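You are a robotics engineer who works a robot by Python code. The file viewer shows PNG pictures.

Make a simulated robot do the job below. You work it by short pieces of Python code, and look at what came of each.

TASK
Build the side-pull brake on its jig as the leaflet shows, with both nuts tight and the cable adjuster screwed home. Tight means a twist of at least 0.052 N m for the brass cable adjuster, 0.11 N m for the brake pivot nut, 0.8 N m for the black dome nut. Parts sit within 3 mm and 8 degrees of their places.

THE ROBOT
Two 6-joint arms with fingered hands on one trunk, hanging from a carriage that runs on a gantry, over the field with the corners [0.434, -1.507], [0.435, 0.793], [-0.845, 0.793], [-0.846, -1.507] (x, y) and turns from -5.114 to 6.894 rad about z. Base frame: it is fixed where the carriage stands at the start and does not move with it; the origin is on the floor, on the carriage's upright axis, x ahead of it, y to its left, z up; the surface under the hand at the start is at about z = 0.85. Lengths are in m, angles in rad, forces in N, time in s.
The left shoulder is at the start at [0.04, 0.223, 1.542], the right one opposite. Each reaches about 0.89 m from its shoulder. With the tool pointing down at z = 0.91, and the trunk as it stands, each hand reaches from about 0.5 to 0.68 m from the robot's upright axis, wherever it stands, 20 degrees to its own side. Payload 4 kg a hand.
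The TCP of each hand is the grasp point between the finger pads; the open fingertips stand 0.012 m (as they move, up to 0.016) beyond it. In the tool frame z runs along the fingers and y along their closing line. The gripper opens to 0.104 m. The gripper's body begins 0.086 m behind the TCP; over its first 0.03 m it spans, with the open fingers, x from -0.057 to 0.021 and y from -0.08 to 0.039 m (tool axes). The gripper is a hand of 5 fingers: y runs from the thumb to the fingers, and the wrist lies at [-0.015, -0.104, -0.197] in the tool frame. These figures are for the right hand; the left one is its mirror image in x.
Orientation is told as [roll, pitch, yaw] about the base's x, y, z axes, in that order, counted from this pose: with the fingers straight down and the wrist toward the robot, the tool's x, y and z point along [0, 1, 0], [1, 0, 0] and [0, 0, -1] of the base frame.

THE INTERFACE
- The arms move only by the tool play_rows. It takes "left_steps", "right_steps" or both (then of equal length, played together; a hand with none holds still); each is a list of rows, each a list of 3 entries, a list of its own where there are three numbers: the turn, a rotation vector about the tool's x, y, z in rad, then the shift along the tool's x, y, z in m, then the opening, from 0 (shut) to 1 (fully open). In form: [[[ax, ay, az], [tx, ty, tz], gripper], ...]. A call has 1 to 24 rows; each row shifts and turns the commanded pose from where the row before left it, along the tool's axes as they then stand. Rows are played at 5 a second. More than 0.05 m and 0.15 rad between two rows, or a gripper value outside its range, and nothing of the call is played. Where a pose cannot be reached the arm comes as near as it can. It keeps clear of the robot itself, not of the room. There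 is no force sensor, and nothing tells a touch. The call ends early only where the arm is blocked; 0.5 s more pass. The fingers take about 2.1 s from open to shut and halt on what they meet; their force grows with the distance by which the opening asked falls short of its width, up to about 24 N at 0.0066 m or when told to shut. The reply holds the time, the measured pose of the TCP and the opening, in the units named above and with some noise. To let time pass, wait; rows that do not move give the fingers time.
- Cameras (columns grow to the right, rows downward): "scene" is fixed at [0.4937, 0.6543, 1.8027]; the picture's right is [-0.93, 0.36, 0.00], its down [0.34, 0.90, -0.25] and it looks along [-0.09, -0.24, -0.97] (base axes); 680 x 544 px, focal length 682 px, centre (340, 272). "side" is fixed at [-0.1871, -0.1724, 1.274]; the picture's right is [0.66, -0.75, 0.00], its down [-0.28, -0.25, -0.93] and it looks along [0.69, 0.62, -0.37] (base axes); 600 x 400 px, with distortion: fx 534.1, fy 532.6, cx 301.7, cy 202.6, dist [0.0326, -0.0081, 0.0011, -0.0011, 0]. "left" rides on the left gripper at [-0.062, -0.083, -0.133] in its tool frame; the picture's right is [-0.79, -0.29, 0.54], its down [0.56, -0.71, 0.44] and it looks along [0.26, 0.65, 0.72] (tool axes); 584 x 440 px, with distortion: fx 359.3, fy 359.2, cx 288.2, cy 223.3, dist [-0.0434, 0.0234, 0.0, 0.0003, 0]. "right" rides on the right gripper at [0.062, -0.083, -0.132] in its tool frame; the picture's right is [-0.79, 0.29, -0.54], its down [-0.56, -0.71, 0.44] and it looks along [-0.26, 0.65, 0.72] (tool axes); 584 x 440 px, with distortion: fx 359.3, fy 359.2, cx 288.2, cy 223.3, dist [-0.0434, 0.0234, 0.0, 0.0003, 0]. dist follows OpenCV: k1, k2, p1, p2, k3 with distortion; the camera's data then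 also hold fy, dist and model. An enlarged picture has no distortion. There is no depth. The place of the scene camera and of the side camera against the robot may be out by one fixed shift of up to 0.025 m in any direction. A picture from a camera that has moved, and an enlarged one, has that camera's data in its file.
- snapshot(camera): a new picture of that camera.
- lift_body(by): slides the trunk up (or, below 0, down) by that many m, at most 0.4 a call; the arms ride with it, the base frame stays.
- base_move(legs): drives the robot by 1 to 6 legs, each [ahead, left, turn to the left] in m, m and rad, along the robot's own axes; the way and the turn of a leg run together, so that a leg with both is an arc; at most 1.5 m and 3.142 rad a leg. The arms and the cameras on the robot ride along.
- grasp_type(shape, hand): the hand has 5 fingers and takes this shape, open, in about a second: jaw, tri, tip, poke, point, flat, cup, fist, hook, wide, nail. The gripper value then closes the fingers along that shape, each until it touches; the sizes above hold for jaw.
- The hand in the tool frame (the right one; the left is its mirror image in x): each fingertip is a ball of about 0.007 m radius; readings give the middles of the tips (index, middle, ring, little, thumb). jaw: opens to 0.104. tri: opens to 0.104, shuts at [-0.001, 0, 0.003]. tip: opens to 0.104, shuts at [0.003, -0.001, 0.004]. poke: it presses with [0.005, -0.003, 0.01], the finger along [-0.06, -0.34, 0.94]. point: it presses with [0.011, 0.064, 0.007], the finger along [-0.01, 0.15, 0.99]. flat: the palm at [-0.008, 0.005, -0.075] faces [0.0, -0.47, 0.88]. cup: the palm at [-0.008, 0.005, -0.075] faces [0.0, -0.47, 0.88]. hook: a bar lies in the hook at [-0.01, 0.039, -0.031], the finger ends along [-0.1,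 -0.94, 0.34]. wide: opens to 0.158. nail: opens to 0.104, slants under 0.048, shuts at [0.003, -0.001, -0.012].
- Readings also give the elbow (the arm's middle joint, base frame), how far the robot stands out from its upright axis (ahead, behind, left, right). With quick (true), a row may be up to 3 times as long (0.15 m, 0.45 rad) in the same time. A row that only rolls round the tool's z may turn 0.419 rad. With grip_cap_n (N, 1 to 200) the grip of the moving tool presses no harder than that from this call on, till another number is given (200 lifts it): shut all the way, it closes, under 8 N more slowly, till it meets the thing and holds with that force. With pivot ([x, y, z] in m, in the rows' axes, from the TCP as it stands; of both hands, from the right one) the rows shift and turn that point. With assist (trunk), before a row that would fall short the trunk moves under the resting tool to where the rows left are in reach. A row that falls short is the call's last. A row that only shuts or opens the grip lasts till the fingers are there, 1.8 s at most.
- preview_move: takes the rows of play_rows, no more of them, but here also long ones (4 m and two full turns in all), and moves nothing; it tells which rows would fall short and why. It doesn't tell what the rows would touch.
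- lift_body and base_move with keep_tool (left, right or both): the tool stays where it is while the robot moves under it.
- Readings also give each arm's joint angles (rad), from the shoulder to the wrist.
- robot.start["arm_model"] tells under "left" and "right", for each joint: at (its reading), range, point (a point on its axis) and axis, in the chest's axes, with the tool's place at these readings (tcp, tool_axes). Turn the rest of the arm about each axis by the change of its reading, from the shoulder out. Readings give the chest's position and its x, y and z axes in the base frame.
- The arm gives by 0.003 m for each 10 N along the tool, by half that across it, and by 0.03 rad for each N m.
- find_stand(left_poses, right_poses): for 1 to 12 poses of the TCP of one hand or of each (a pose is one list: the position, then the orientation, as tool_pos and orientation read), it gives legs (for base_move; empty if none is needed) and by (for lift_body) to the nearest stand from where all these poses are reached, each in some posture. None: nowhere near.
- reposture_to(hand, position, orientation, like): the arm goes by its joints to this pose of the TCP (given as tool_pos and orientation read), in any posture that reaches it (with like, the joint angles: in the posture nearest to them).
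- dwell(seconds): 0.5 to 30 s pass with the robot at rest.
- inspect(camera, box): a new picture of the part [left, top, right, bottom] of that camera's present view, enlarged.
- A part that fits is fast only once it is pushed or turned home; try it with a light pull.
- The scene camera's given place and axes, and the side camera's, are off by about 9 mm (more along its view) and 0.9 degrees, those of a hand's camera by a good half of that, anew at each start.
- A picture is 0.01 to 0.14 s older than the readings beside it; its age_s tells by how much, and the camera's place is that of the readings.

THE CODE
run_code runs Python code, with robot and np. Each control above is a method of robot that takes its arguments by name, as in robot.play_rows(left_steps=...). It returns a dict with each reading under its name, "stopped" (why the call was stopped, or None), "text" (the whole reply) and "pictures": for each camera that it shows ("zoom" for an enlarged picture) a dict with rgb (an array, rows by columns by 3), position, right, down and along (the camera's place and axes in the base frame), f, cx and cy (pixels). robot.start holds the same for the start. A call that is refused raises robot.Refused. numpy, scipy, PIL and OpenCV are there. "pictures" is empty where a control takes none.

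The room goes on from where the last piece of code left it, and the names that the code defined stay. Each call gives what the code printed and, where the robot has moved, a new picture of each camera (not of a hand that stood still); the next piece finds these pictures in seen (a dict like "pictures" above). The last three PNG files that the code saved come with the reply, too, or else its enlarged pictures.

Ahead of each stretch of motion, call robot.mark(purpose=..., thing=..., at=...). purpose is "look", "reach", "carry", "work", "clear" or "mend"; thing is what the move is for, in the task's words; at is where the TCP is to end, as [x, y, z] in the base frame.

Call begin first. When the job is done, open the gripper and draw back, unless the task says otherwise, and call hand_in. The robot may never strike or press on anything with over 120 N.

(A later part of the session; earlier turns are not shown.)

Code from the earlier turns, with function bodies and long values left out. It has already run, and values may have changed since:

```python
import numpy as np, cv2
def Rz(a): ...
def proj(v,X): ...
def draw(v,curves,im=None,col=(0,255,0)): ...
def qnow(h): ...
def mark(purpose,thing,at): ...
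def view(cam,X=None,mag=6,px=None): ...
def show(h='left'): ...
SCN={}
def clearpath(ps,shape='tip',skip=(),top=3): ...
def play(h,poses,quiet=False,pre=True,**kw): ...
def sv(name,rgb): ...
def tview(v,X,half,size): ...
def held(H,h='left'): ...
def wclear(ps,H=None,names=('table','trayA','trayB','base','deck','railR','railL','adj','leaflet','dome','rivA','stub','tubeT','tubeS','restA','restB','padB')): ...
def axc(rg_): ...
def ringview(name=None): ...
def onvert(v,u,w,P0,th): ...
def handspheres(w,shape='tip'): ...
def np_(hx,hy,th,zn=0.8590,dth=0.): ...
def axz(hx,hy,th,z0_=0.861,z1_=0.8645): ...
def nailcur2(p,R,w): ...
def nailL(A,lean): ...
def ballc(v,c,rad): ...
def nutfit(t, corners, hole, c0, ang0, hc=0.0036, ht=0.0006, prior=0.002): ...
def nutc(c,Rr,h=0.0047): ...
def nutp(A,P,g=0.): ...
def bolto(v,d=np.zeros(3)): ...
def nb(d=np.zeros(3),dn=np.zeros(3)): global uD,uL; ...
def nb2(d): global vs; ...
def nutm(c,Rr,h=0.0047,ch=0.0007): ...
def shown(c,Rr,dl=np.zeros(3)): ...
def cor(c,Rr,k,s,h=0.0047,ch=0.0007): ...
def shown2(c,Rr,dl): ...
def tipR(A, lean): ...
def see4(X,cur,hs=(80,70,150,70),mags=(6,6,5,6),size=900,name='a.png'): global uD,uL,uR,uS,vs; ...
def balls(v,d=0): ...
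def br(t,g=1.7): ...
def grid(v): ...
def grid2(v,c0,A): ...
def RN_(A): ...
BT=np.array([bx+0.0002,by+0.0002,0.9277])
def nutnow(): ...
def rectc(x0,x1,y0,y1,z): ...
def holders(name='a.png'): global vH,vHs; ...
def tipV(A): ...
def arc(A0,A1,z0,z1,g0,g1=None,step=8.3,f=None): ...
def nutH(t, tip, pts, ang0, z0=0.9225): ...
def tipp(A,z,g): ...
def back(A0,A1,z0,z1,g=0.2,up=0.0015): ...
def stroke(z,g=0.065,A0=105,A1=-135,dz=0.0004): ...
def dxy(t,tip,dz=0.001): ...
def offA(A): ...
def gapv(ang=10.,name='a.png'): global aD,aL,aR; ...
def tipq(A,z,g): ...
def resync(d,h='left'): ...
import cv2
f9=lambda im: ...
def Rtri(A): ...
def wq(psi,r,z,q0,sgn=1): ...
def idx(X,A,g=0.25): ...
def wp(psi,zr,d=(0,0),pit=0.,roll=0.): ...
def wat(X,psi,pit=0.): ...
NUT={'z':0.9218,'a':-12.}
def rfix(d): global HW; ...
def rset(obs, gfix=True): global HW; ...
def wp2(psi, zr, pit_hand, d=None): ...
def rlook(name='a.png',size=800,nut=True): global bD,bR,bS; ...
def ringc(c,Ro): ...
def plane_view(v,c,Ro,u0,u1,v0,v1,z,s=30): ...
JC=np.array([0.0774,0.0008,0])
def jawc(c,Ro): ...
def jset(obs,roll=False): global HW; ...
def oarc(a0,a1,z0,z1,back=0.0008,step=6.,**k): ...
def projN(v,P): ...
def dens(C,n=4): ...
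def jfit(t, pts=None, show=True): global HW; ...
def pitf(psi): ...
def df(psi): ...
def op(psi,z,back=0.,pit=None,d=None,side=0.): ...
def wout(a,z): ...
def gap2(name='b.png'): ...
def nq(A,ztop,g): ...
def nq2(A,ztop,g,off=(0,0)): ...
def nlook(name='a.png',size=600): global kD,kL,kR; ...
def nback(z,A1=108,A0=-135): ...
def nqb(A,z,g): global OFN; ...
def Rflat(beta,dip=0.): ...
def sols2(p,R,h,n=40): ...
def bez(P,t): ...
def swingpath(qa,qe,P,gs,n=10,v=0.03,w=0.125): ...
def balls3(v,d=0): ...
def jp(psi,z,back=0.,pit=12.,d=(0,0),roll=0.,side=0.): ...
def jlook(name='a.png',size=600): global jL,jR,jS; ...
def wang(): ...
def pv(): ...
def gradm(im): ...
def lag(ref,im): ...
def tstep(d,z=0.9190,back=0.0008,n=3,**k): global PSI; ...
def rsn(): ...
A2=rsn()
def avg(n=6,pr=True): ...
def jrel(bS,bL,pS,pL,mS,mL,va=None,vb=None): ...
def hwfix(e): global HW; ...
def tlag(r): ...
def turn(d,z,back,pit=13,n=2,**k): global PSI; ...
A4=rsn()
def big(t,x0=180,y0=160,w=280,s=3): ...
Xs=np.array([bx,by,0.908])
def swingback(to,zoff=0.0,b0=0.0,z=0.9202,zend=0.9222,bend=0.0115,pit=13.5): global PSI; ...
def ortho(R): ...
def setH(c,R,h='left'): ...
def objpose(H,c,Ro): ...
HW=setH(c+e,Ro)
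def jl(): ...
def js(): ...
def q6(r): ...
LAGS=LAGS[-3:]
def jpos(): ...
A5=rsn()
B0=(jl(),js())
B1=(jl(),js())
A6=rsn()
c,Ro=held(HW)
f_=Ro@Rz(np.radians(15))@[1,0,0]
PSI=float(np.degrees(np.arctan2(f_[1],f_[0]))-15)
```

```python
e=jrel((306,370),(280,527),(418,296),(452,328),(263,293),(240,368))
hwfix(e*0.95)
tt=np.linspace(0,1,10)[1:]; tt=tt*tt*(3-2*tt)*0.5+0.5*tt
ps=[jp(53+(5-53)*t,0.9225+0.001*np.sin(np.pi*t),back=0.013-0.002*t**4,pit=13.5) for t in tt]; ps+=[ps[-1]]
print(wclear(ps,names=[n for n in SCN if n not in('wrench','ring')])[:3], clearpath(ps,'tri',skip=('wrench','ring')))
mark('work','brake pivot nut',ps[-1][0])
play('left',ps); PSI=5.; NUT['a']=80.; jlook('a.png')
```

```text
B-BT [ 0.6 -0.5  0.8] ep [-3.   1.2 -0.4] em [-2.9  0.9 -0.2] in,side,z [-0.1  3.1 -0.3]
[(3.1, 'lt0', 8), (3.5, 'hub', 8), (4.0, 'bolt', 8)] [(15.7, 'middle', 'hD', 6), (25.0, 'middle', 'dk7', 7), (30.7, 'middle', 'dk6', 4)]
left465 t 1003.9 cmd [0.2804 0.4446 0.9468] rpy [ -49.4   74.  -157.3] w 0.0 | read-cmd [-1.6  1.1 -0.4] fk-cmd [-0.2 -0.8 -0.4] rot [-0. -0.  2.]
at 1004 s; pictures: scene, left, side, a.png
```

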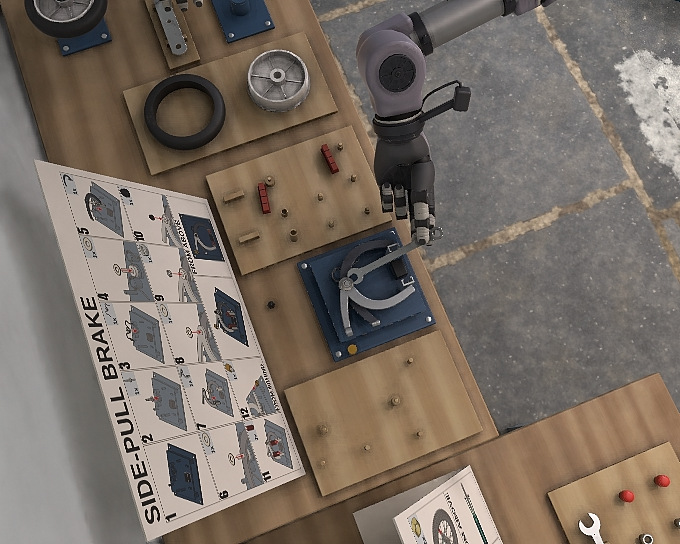

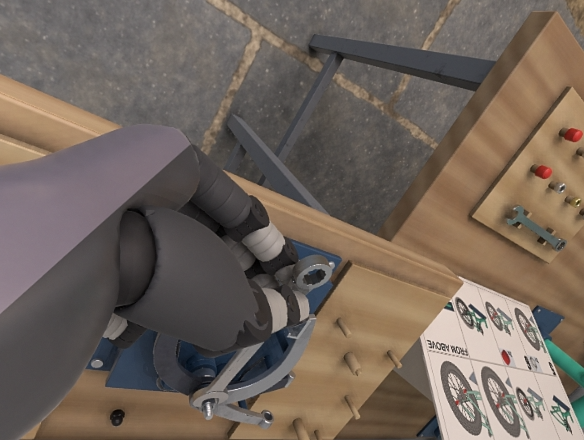

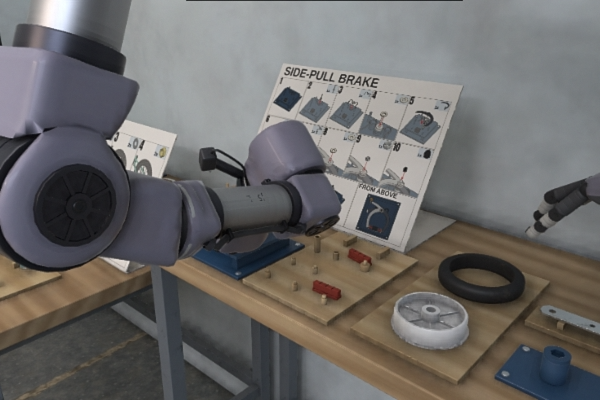

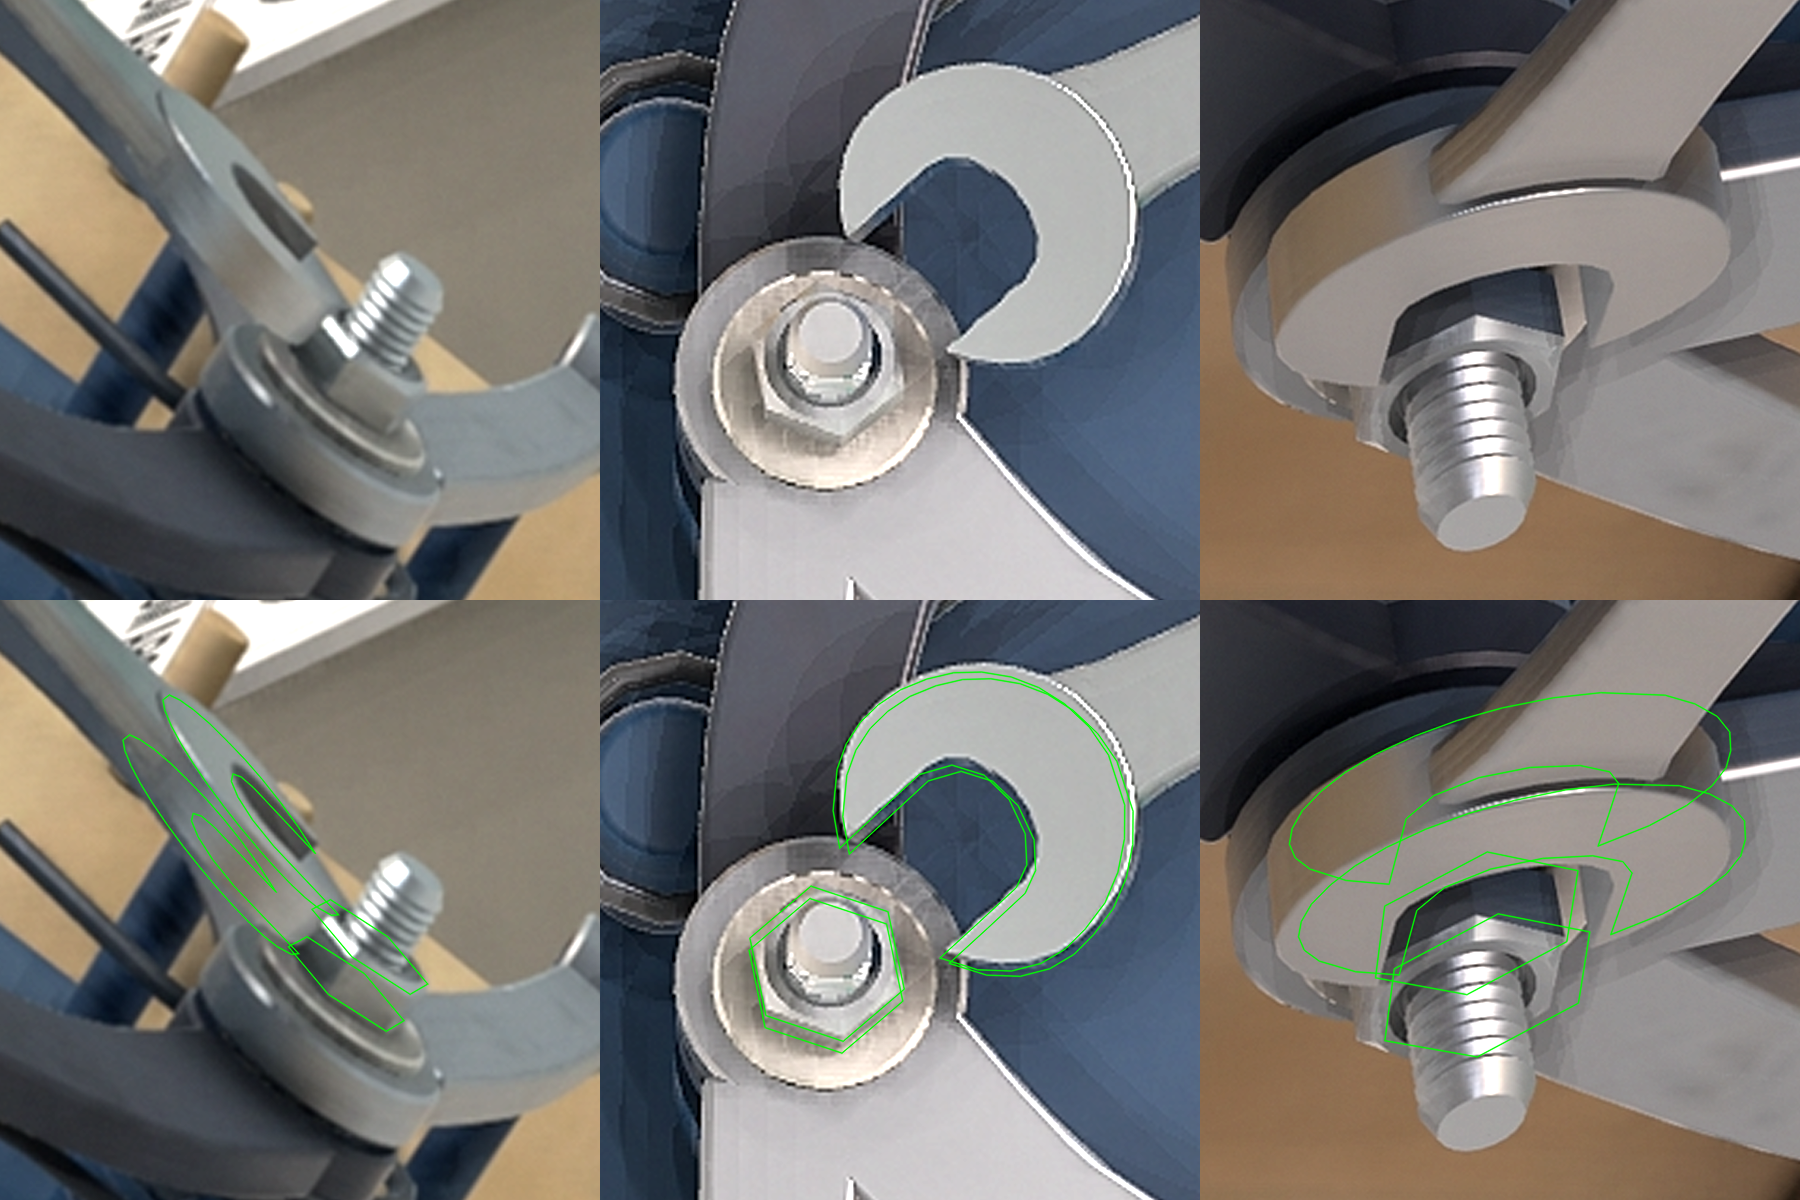

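```python
J0=jl()['rgb']
def jshift():
    im=jl()['rgb']; g0=gradm(J0); g1=gradm(im)
    Tm=g0[60:230,220:470]; cc=cv2.matchTemplate(g1,Tm,cv2.TM_CCOEFF_NORMED); _,mx,_,lc=cv2.minMaxLoc(cc)
    return round((lc[0]-220)/25.6,2),round((lc[1]-60)/25.6,2),round(mx,2)
ps=[jp(5,z,back=b,pit=13.5) for b,z in ((0.0085,0.9221),(0.006,0.9217),(0.003,0.9213),(0.001,0.9209),(0.0002,0.9207),(0.0002,0.9207))]
mark('work','brake pivot nut',jp(-55,0.9205,pit=13.5)[0])
r=play('left',ps); L0=tlag(r); print(L0,jshift()); LAGS=[(5,L0)]; JL=[(jl(),js())]
if L0[2]>-2:
  for i in range(7):
    base=np.median([l[1][0] for l in LAGS[-3:]])
    L=turn(6,0.9207,-0.0002,pit=13.5); print('   ',jshift()); JL.append((jl(),js()))
    if L[0]>base+1.6 or L[0]>2.2: break
NUT['a']=PSI+15; jlook('a.png')
sv('b.png',np.vstack([np.hstack([cv2.resize(draw(br(B[k],1.3),[]),(300,300)) for B in JL[:1]+JL[-5:]]) for k in (0,1)]))
```

```text
left466 t 1005.2 cmd [0.2905 0.4483 0.945 ] rpy [ -49.4   74.  -157.2] w 0.0 | read-cmd [-1.8  1.4 -1.9] fk-cmd [-1.  -1.2 -0.6] rot [-0. -0.  3.] 
[-1.3 -1.6 -1.  -1.3] (-0.08, 0.0, 0.88)
psi -1.0 lag fk,read | in, z [-0.5  0.4 -0.8 -1.5]
    (0.16, 0.0, 0.88)
psi -7.0 lag fk,read | in, z [-0.9  0.1 -1.2 -1.8]
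    (0.16, 0.31, 0.87)
psi -13.0 lag fk,read | in, z [-1.4 -1.3 -1.8 -1.3]
    (-0.04, -0.31, 0.85)
psi -19.0 lag fk,read | in, z [-1.2  0.5 -1.4 -1.5]
    (0.12, 0.0, 0.83)
psi -25.0 lag fk,read | in, z [-0.5  0.  -2.5 -2.1]
    (0.43, 0.43, 0.8)
psi -31.0 lag fk,read | in, z [-0.6  0.1 -1.7 -1.6]
    (-0.04, 0.35, 0.79)
psi -37.0 lag fk,read | in, z [-0.2  0.7 -2.1 -1.3]
    (-0.12, 0.04, 0.78)
at 1012 s; pictures: scene, left, side, a.png, b.png
```

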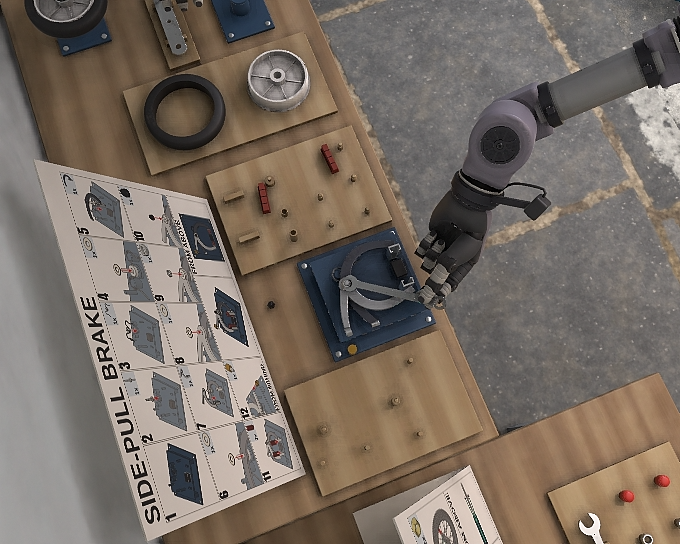

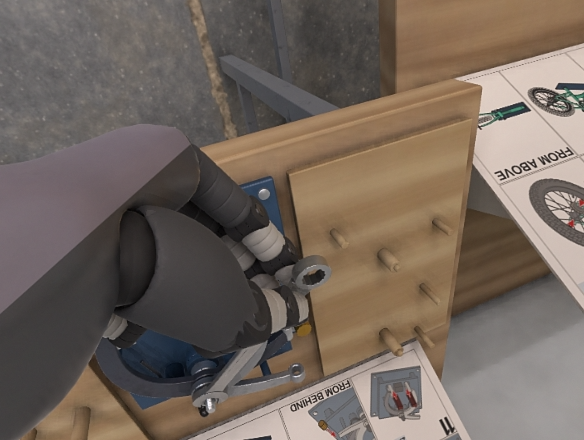

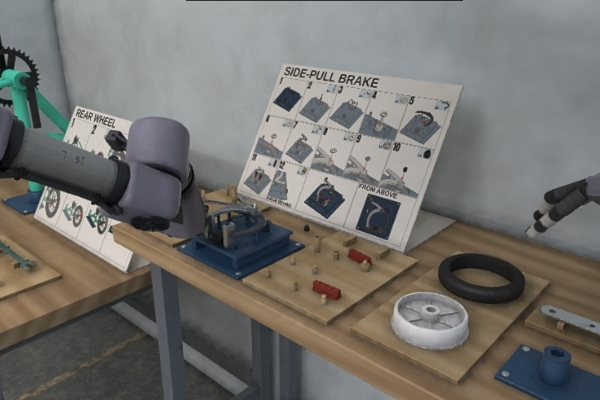

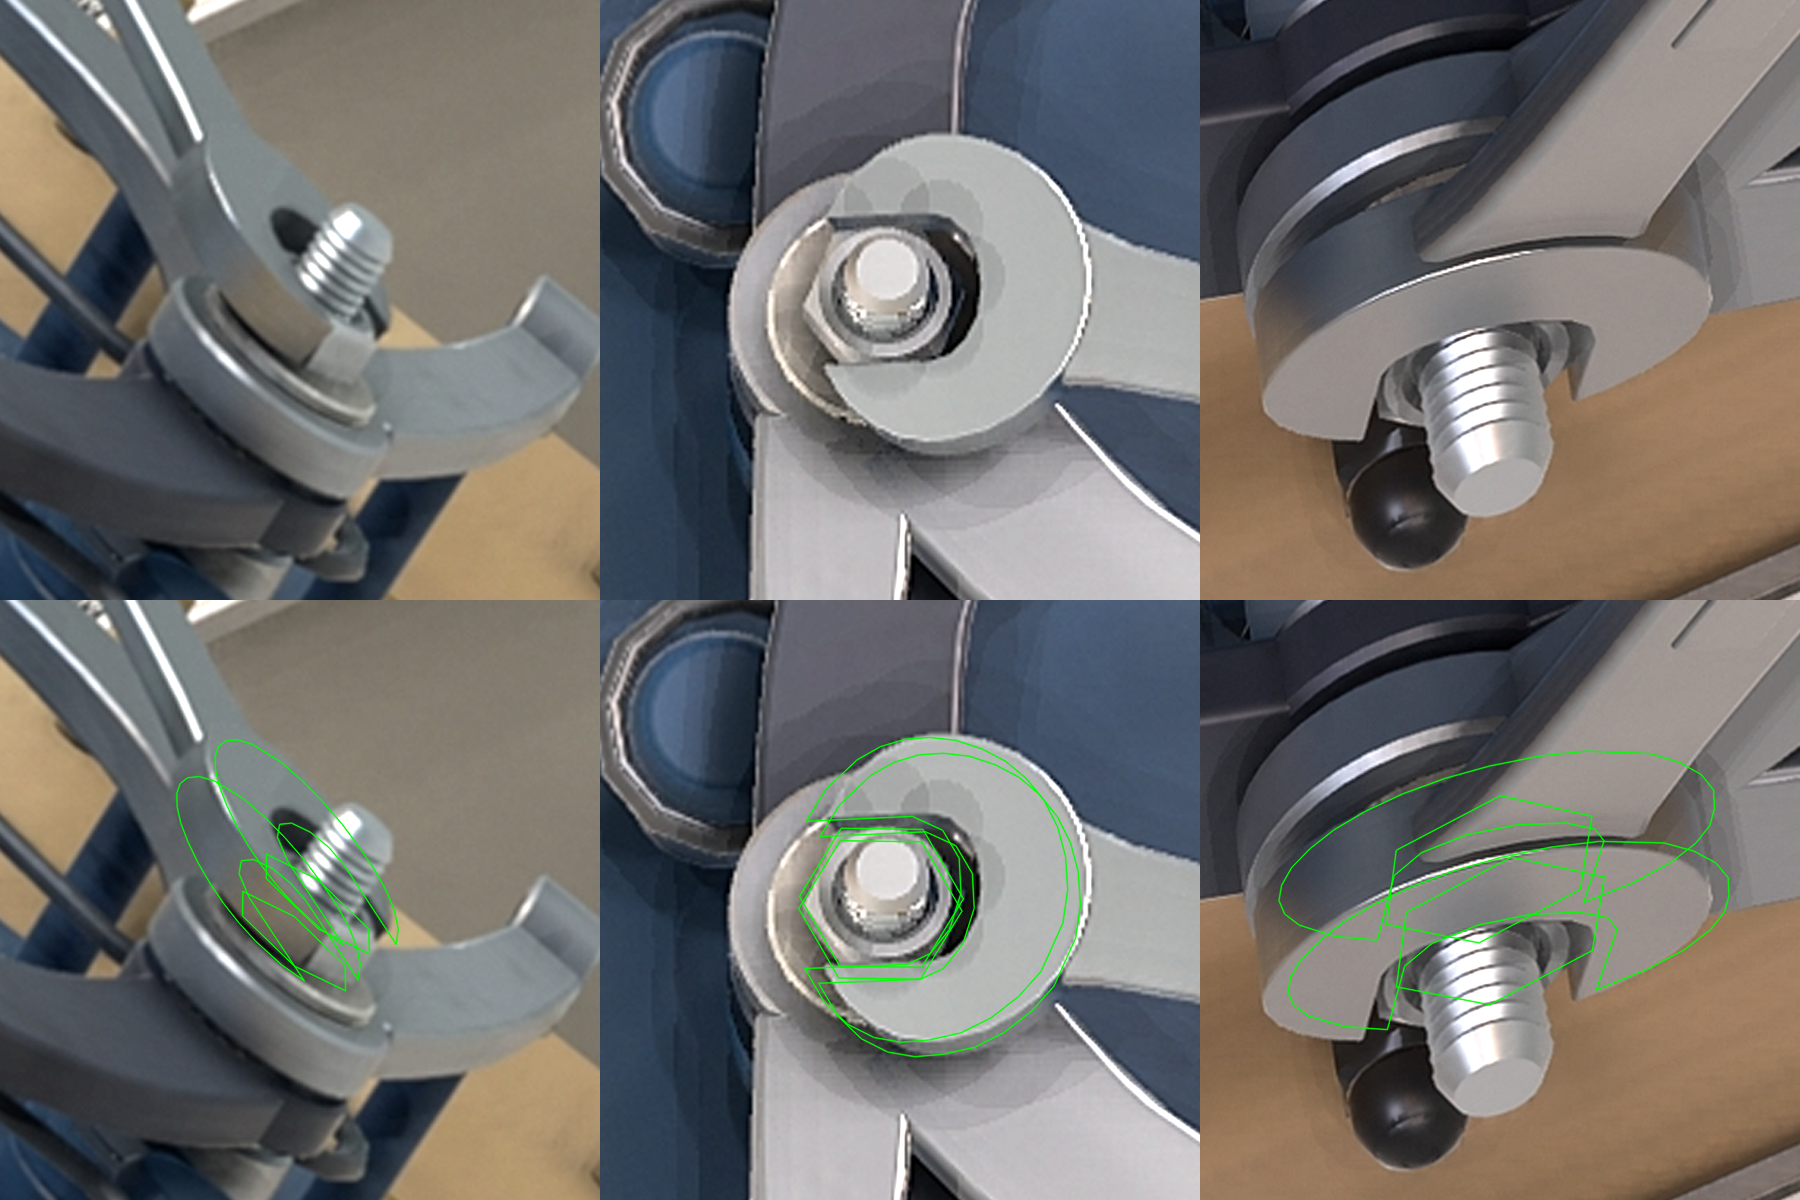

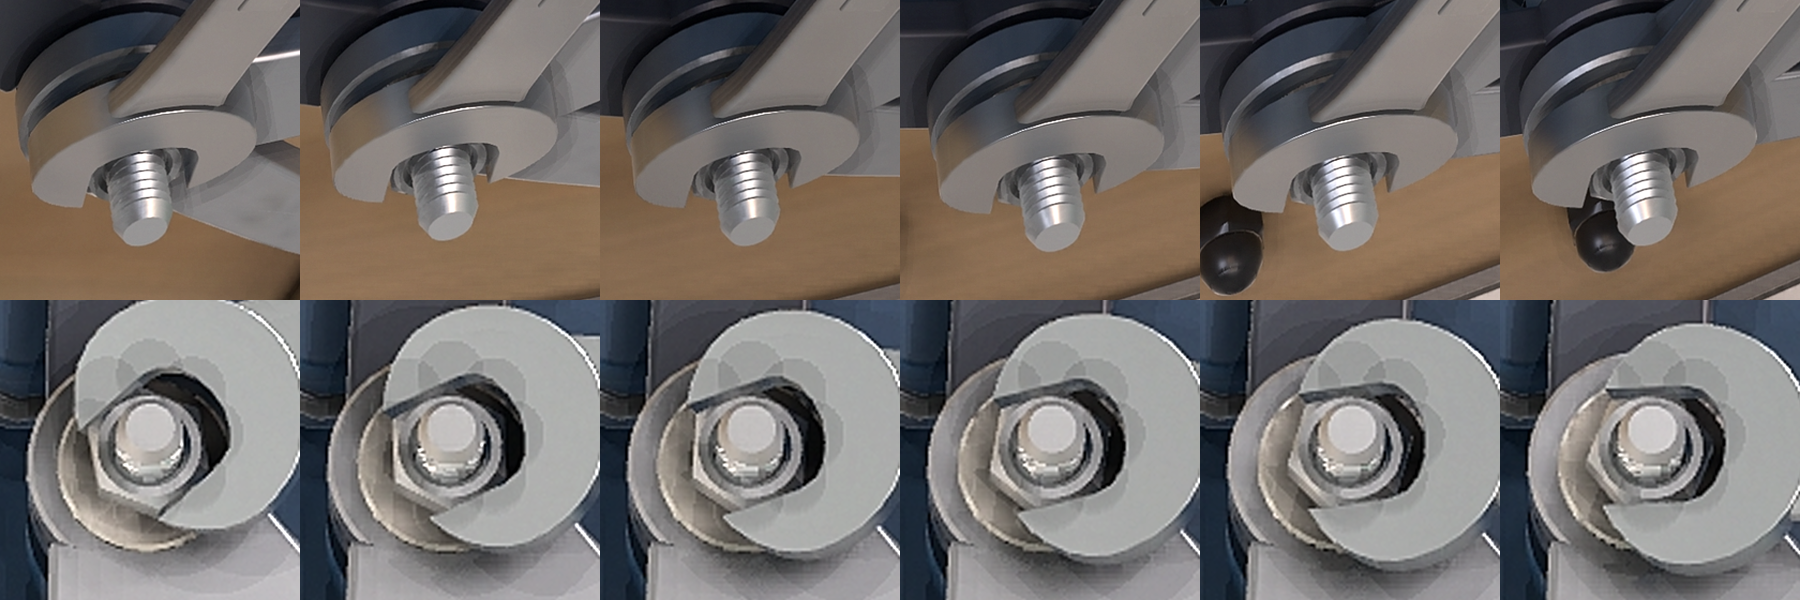

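```python
A7=rsn()
def big2(t,s=2.0): return cv2.resize(np.clip(t['rgb'][160:600,40:480]*1.7,0,255).astype(np.uint8),None,fx=s,fy=s,interpolation=cv2.INTER_CUBIC)
def circ(z,r,n=60): a=np.linspace(0,2*np.pi,n); return np.c_[BT[0]+r*np.cos(a),BT[1]+r*np.sin(a),np.full(n,z)]
# rotate so that the bolt's axis is upright
def upr(t,s=2.2):
    a=np.array(proj(t,[BT[0],BT[1],0.90])); b=np.array(proj(t,[BT[0],BT[1],0.928])); d=b-a; ang=np.degrees(np.arctan2(d[0],-d[1])); m=np.array(proj(t,[BT[0],BT[1],0.917]))
    M=cv2.getRotationMatrix2D(tuple(m),ang,s); M[:,2]+=np.array([300,450])-m
    return cv2.warpAffine(np.clip(t['rgb']*1.7,0,255).astype(np.uint8),M,(600,1000),flags=cv2.INTER_CUBIC), np.linalg.norm(d)/28*s
ims=[upr(t)[0] for t in (A2,A6,A7)]; print('px per mm z',upr(A2)[1])
im=np.hstack(ims).copy()
for y in range(0,1000,50): cv2.line(im,(0,y),(1800,y),(255,255,0),1) if y%100==0 else None
sv('a.png',im)
```

```text
px per mm z 35.64882863326895
at 1012 s; pictures: a.png
```

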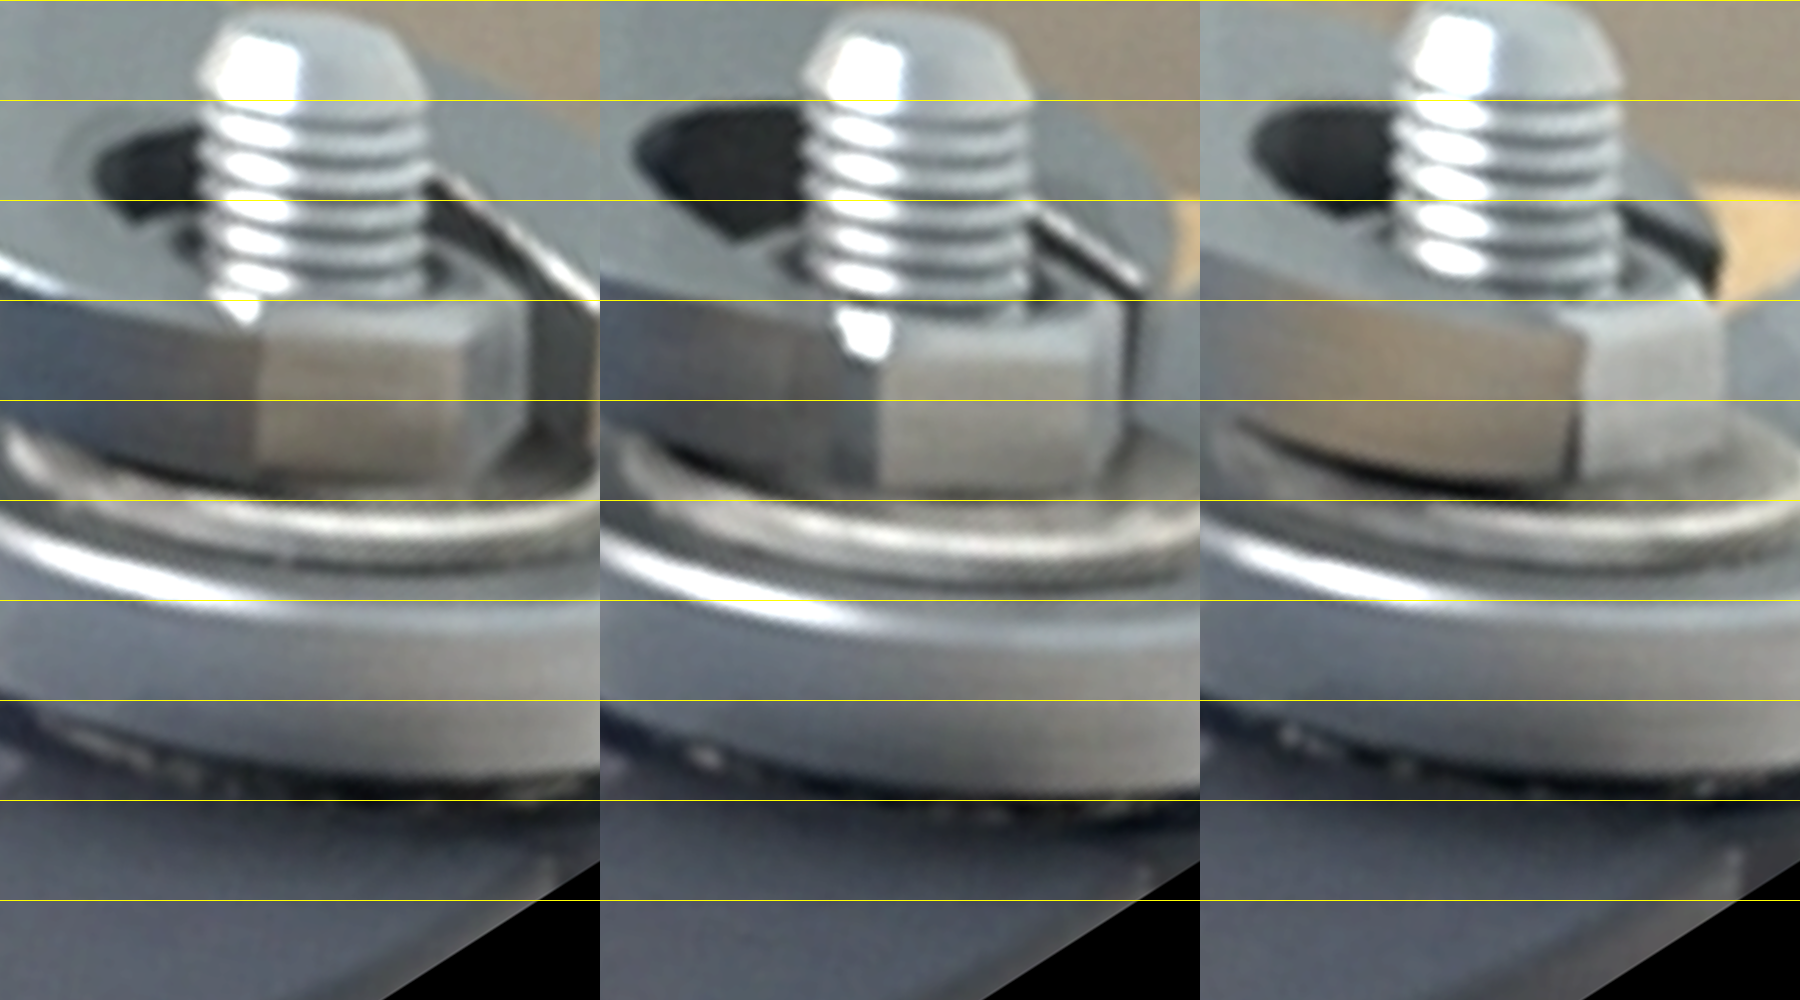

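```python
def stroke(end,z=0.9205,back=-0.0008,step=6,lim=1.6):
    global JL
    JL=[(jl(),js())]
    while PSI-end>1:
        base=np.median([l[1][0] for l in LAGS[-3:]])
        L=turn(min(step,PSI-end),z,back,pit=13.5); s=jshift(); print('   ',s); JL.append((jl(),js()))
        if L[0]>base+lim or L[0]>2.4 or s[0]>2.0: break
    NUT['a']=PSI+20; jlook('a.png')
    sv('b.png',np.vstack([np.hstack([cv2.resize(draw(br(B[k],1.3),[]),(300,300)) for B in (JL[:1]+JL[1:][-5:])]) for k in (0,1)]))
mark('work','brake pivot nut',jp(-75,0.9205,pit=13.5)[0])
stroke(-75,back=-0.0012)
```

```text
psi -43.0 lag fk,read | in, z [-0.4  0.1 -2.3 -1.8]
    (0.51, 0.55, 0.76)
psi -49.0 lag fk,read | in, z [ 0.5  0.9 -3.2 -2.5]
    (0.39, 0.66, 0.68)
psi -55.0 lag fk,read | in, z [ 1.1  1.6 -3.4 -2.1]
    (0.74, 0.55, 0.7)
psi -61.0 lag fk,read | in, z [ 1.7  1.9 -2.7 -2.1]
    (1.33, 0.62, 0.67)
psi -67.0 lag fk,read | in, z [ 1.6  1.9 -2.2 -1.4]
    (0.74, 0.2, 0.69)
psi -73.0 lag fk,read | in, z [ 0.4  2.6 -2.7 -1.6]
    (0.86, 0.35, 0.66)
psi -75.0 lag fk,read | in, z [ 2.1  1.8 -2.7 -1.9]
    (1.21, 0.78, 0.64)
at 1019 s; pictures: scene, left, side, a.png, b.png
```

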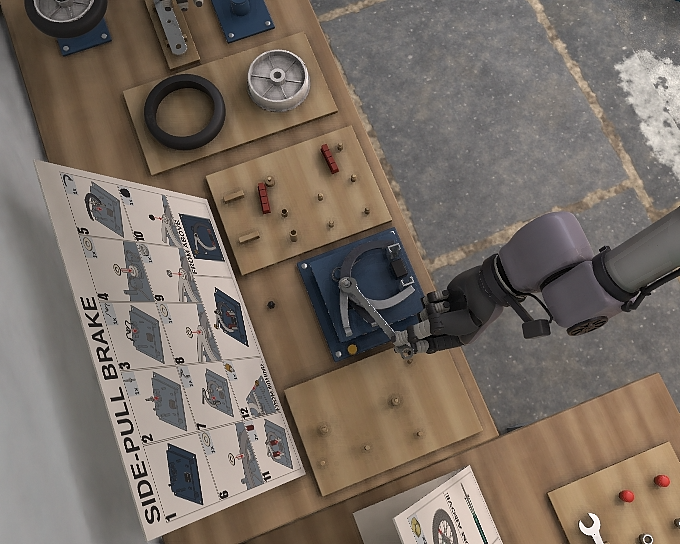

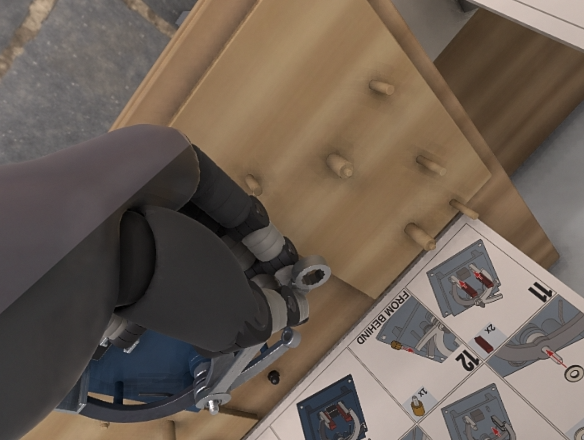

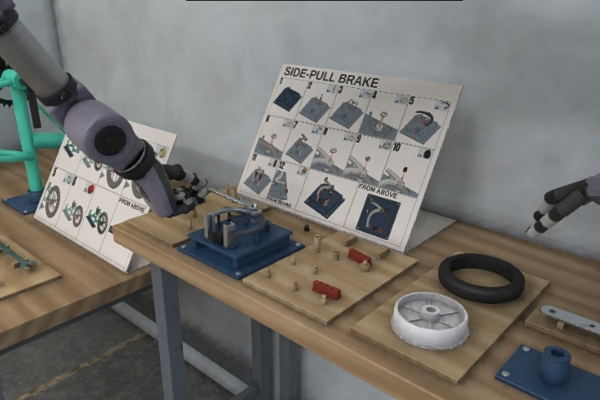

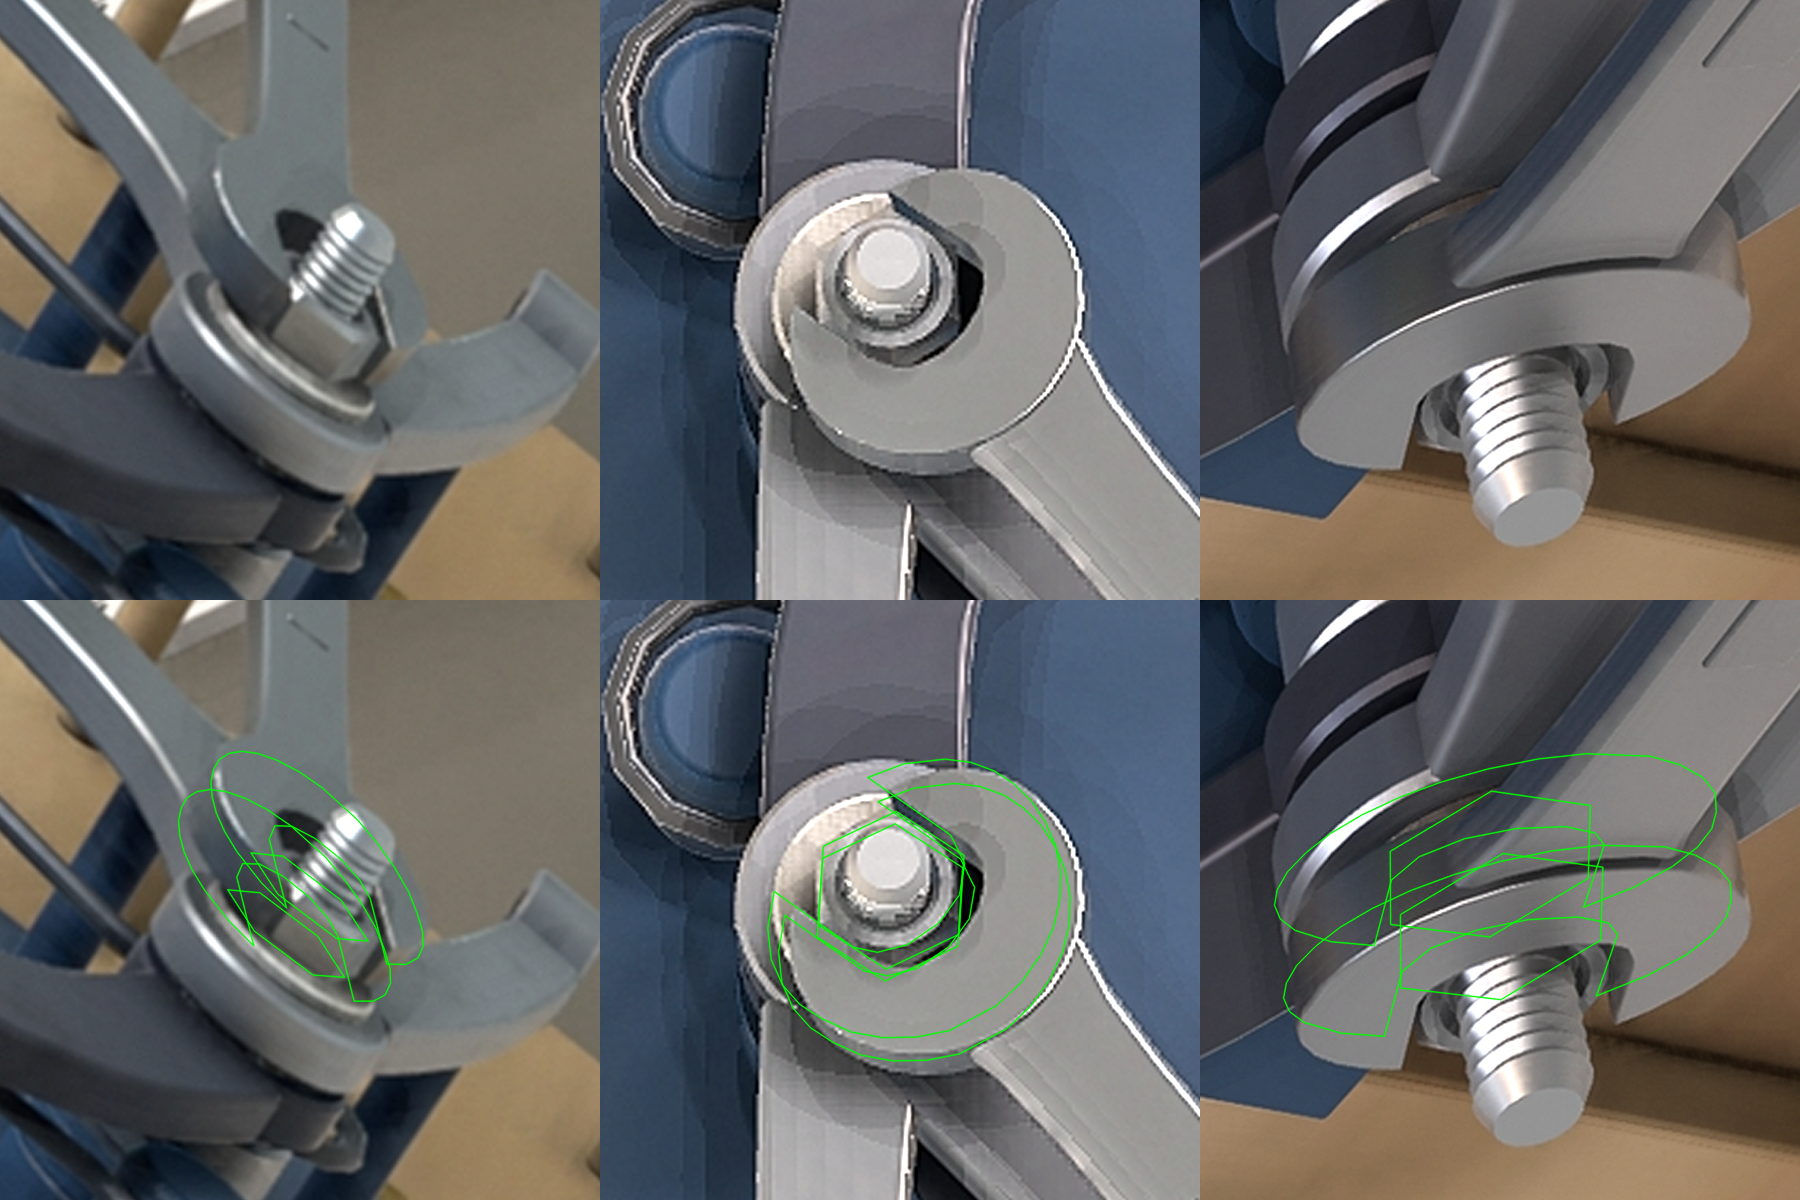

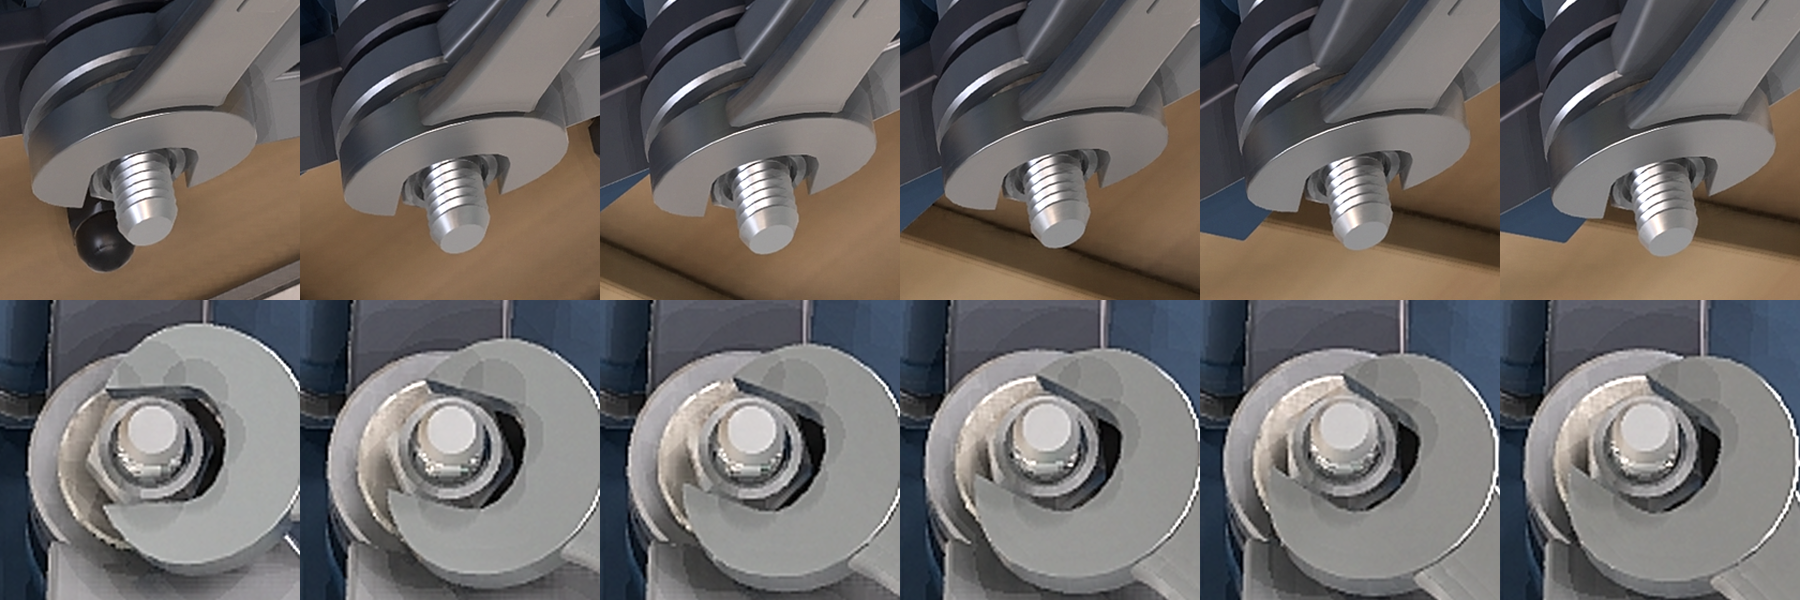

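```python
A8=rsn()
def upr2(t,s=2.2):
    a=np.array(proj(t,[BT[0],BT[1],0.90])); b=np.array(proj(t,[BT[0],BT[1],0.928])); d=b-a; ang=np.degrees(np.arctan2(d[0],-d[1])); m=np.array(proj(t,[BT[0],BT[1],0.917]))
    M=cv2.getRotationMatrix2D(tuple(m),ang,s); M[:,2]+=np.array([225,500])-m
    return cv2.warpAffine(np.clip(t['rgb']*1.7,0,255).astype(np.uint8),M,(450,1000),flags=cv2.INTER_CUBIC)
im=np.hstack([upr2(t) for t in (A2,A4,A5,A8)]).copy()
for y in range(0,1000,50): 
    for x in range(0,1800,30): cv2.line(im,(x,y),(x+8,y),(255,255,0),1)
sv('a.png',im)
v=view('side',Xs,6); t=tview(v,Xs,110,900); v2=view('right',Xs,6); t2=tview(v2,Xs,110,900)
sv('b.png',np.hstack([draw(br(t,1.7),[]),draw(br(t2,1.8),[])]))
```

```text
at 1019 s; pictures: a.png, b.png
```

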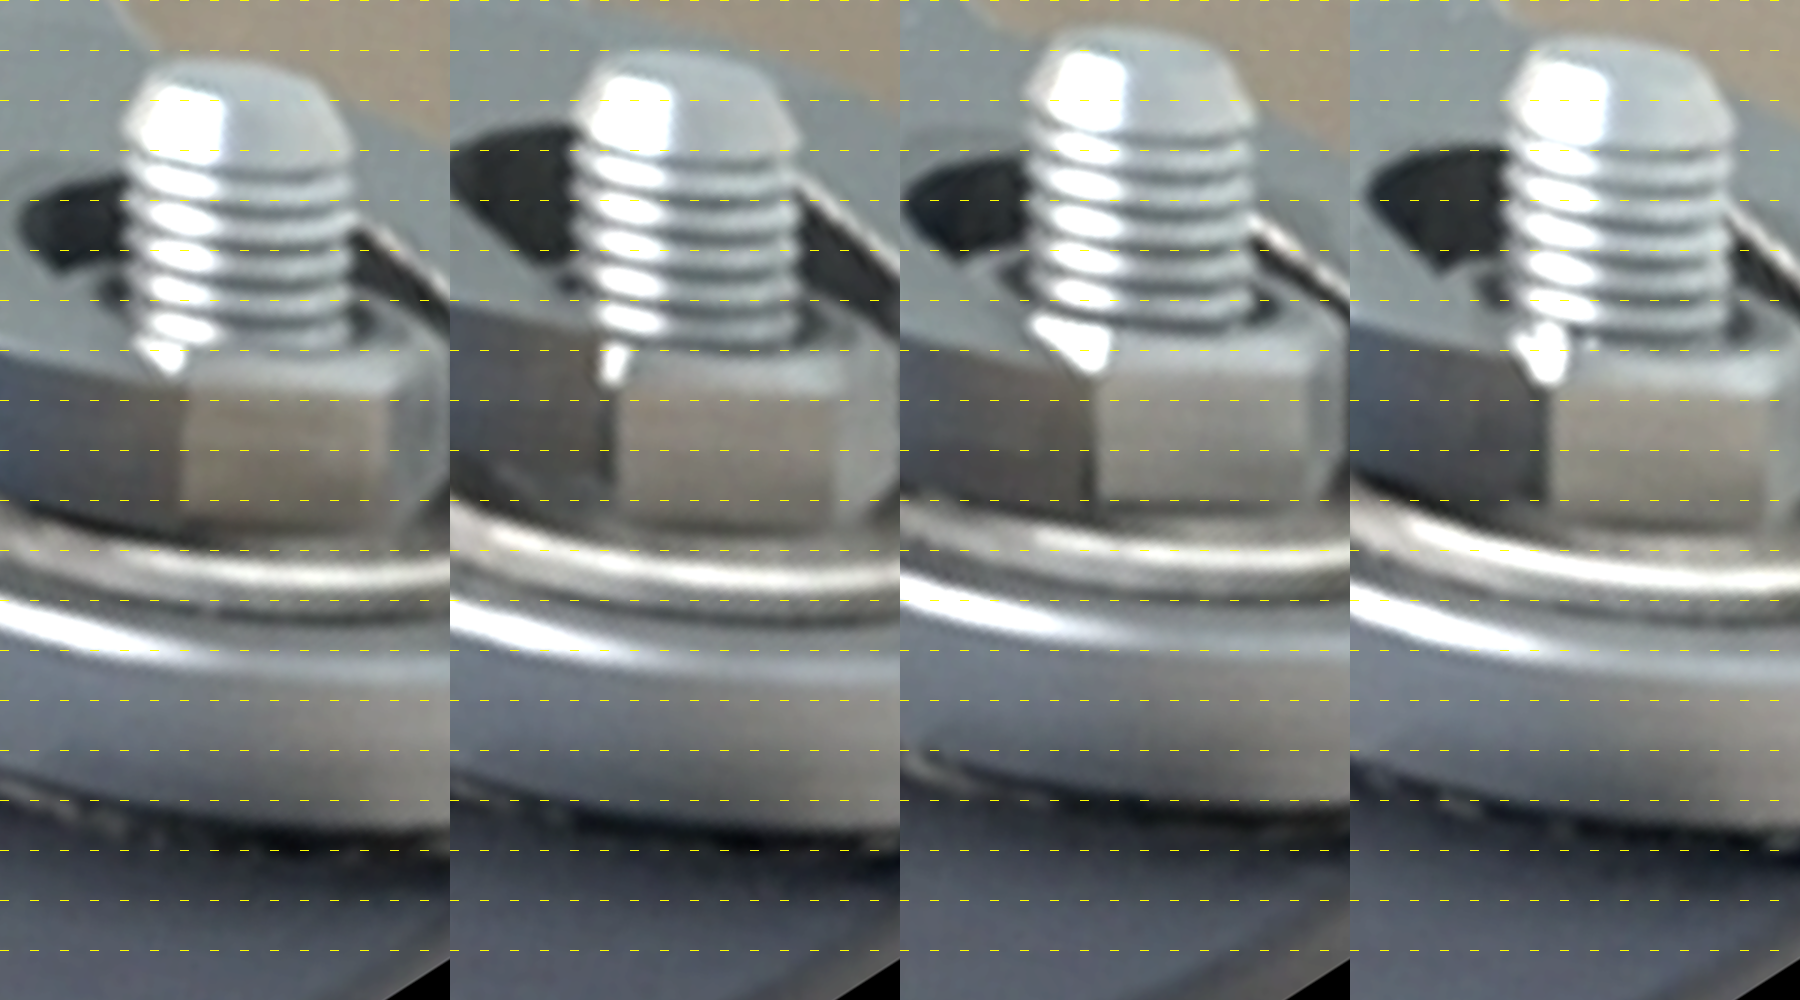

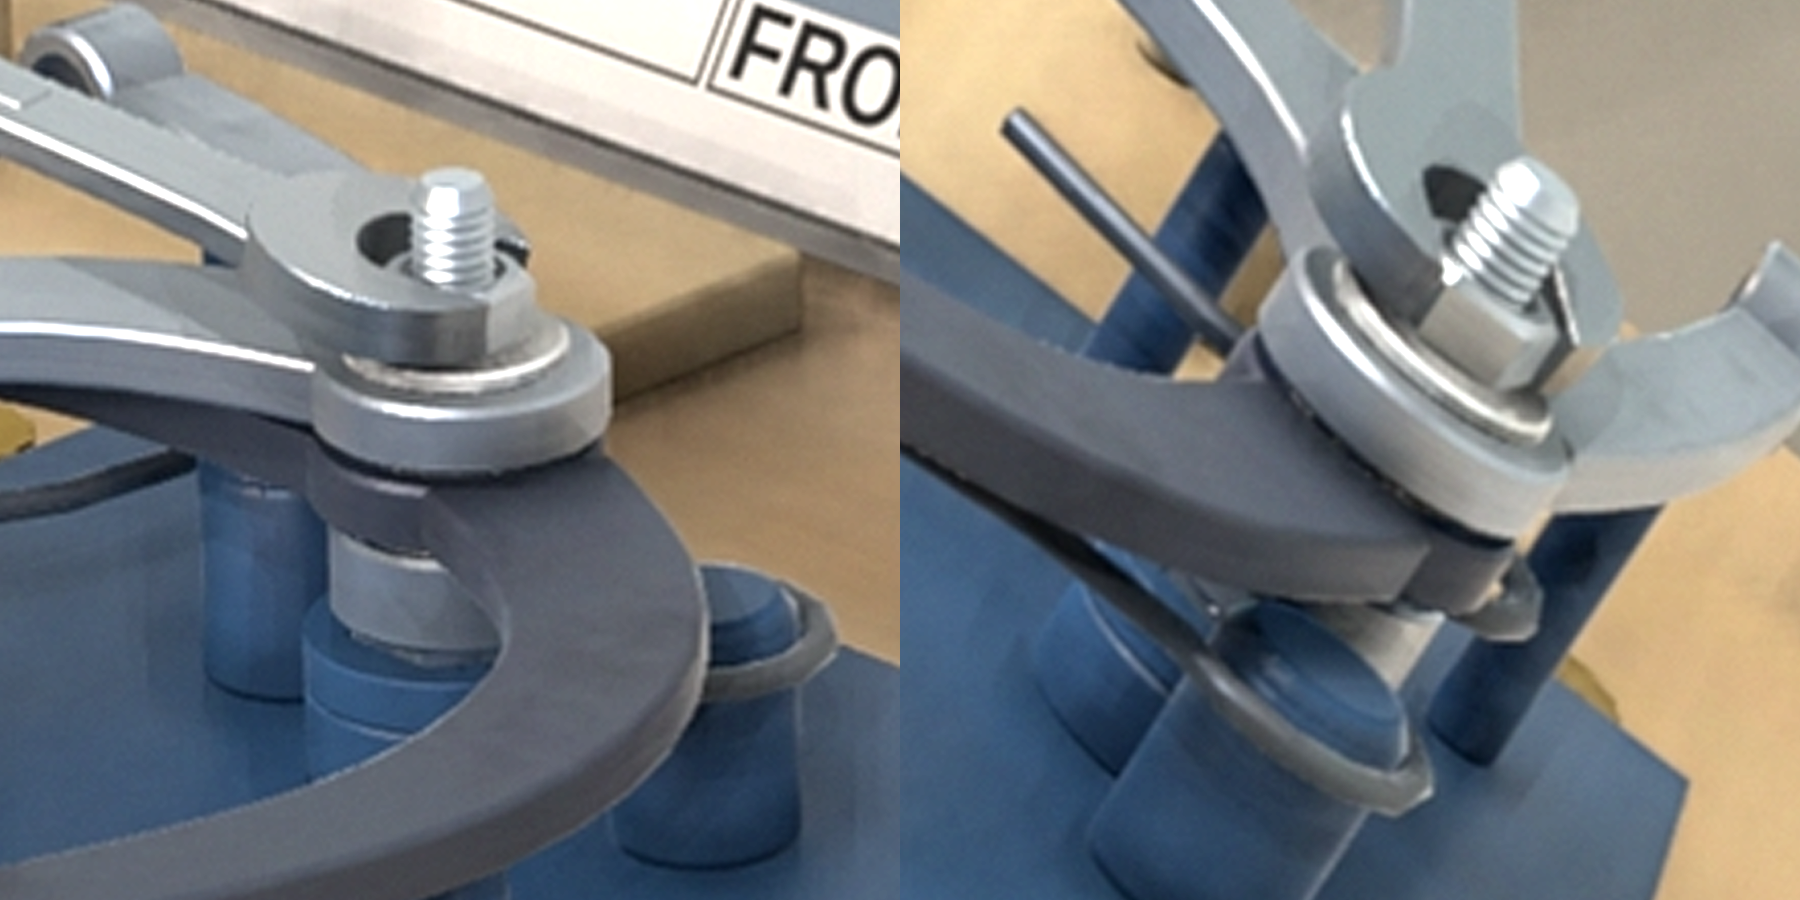

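```python
z1=robot.inspect(camera='side',box=[365,135,437,195])['pictures']['zoom']['rgb']
z2=robot.inspect(camera='scene',box=[120,180,220,260])['pictures']['zoom']['rgb']
sv('a.png',cv2.resize(z1,None,fx=2,fy=2,interpolation=cv2.INTER_CUBIC)); sv('b.png',cv2.resize(np.ascontiguousarray(np.rot90(z2,-1)),None,fx=2,fy=2,interpolation=cv2.INTER_CUBIC))
sv('c.png',robot.snapshot(camera='right')['pictures']['right']['rgb'])
```

```text
at 1019 s; pictures: a.png, b.png, c.png
```

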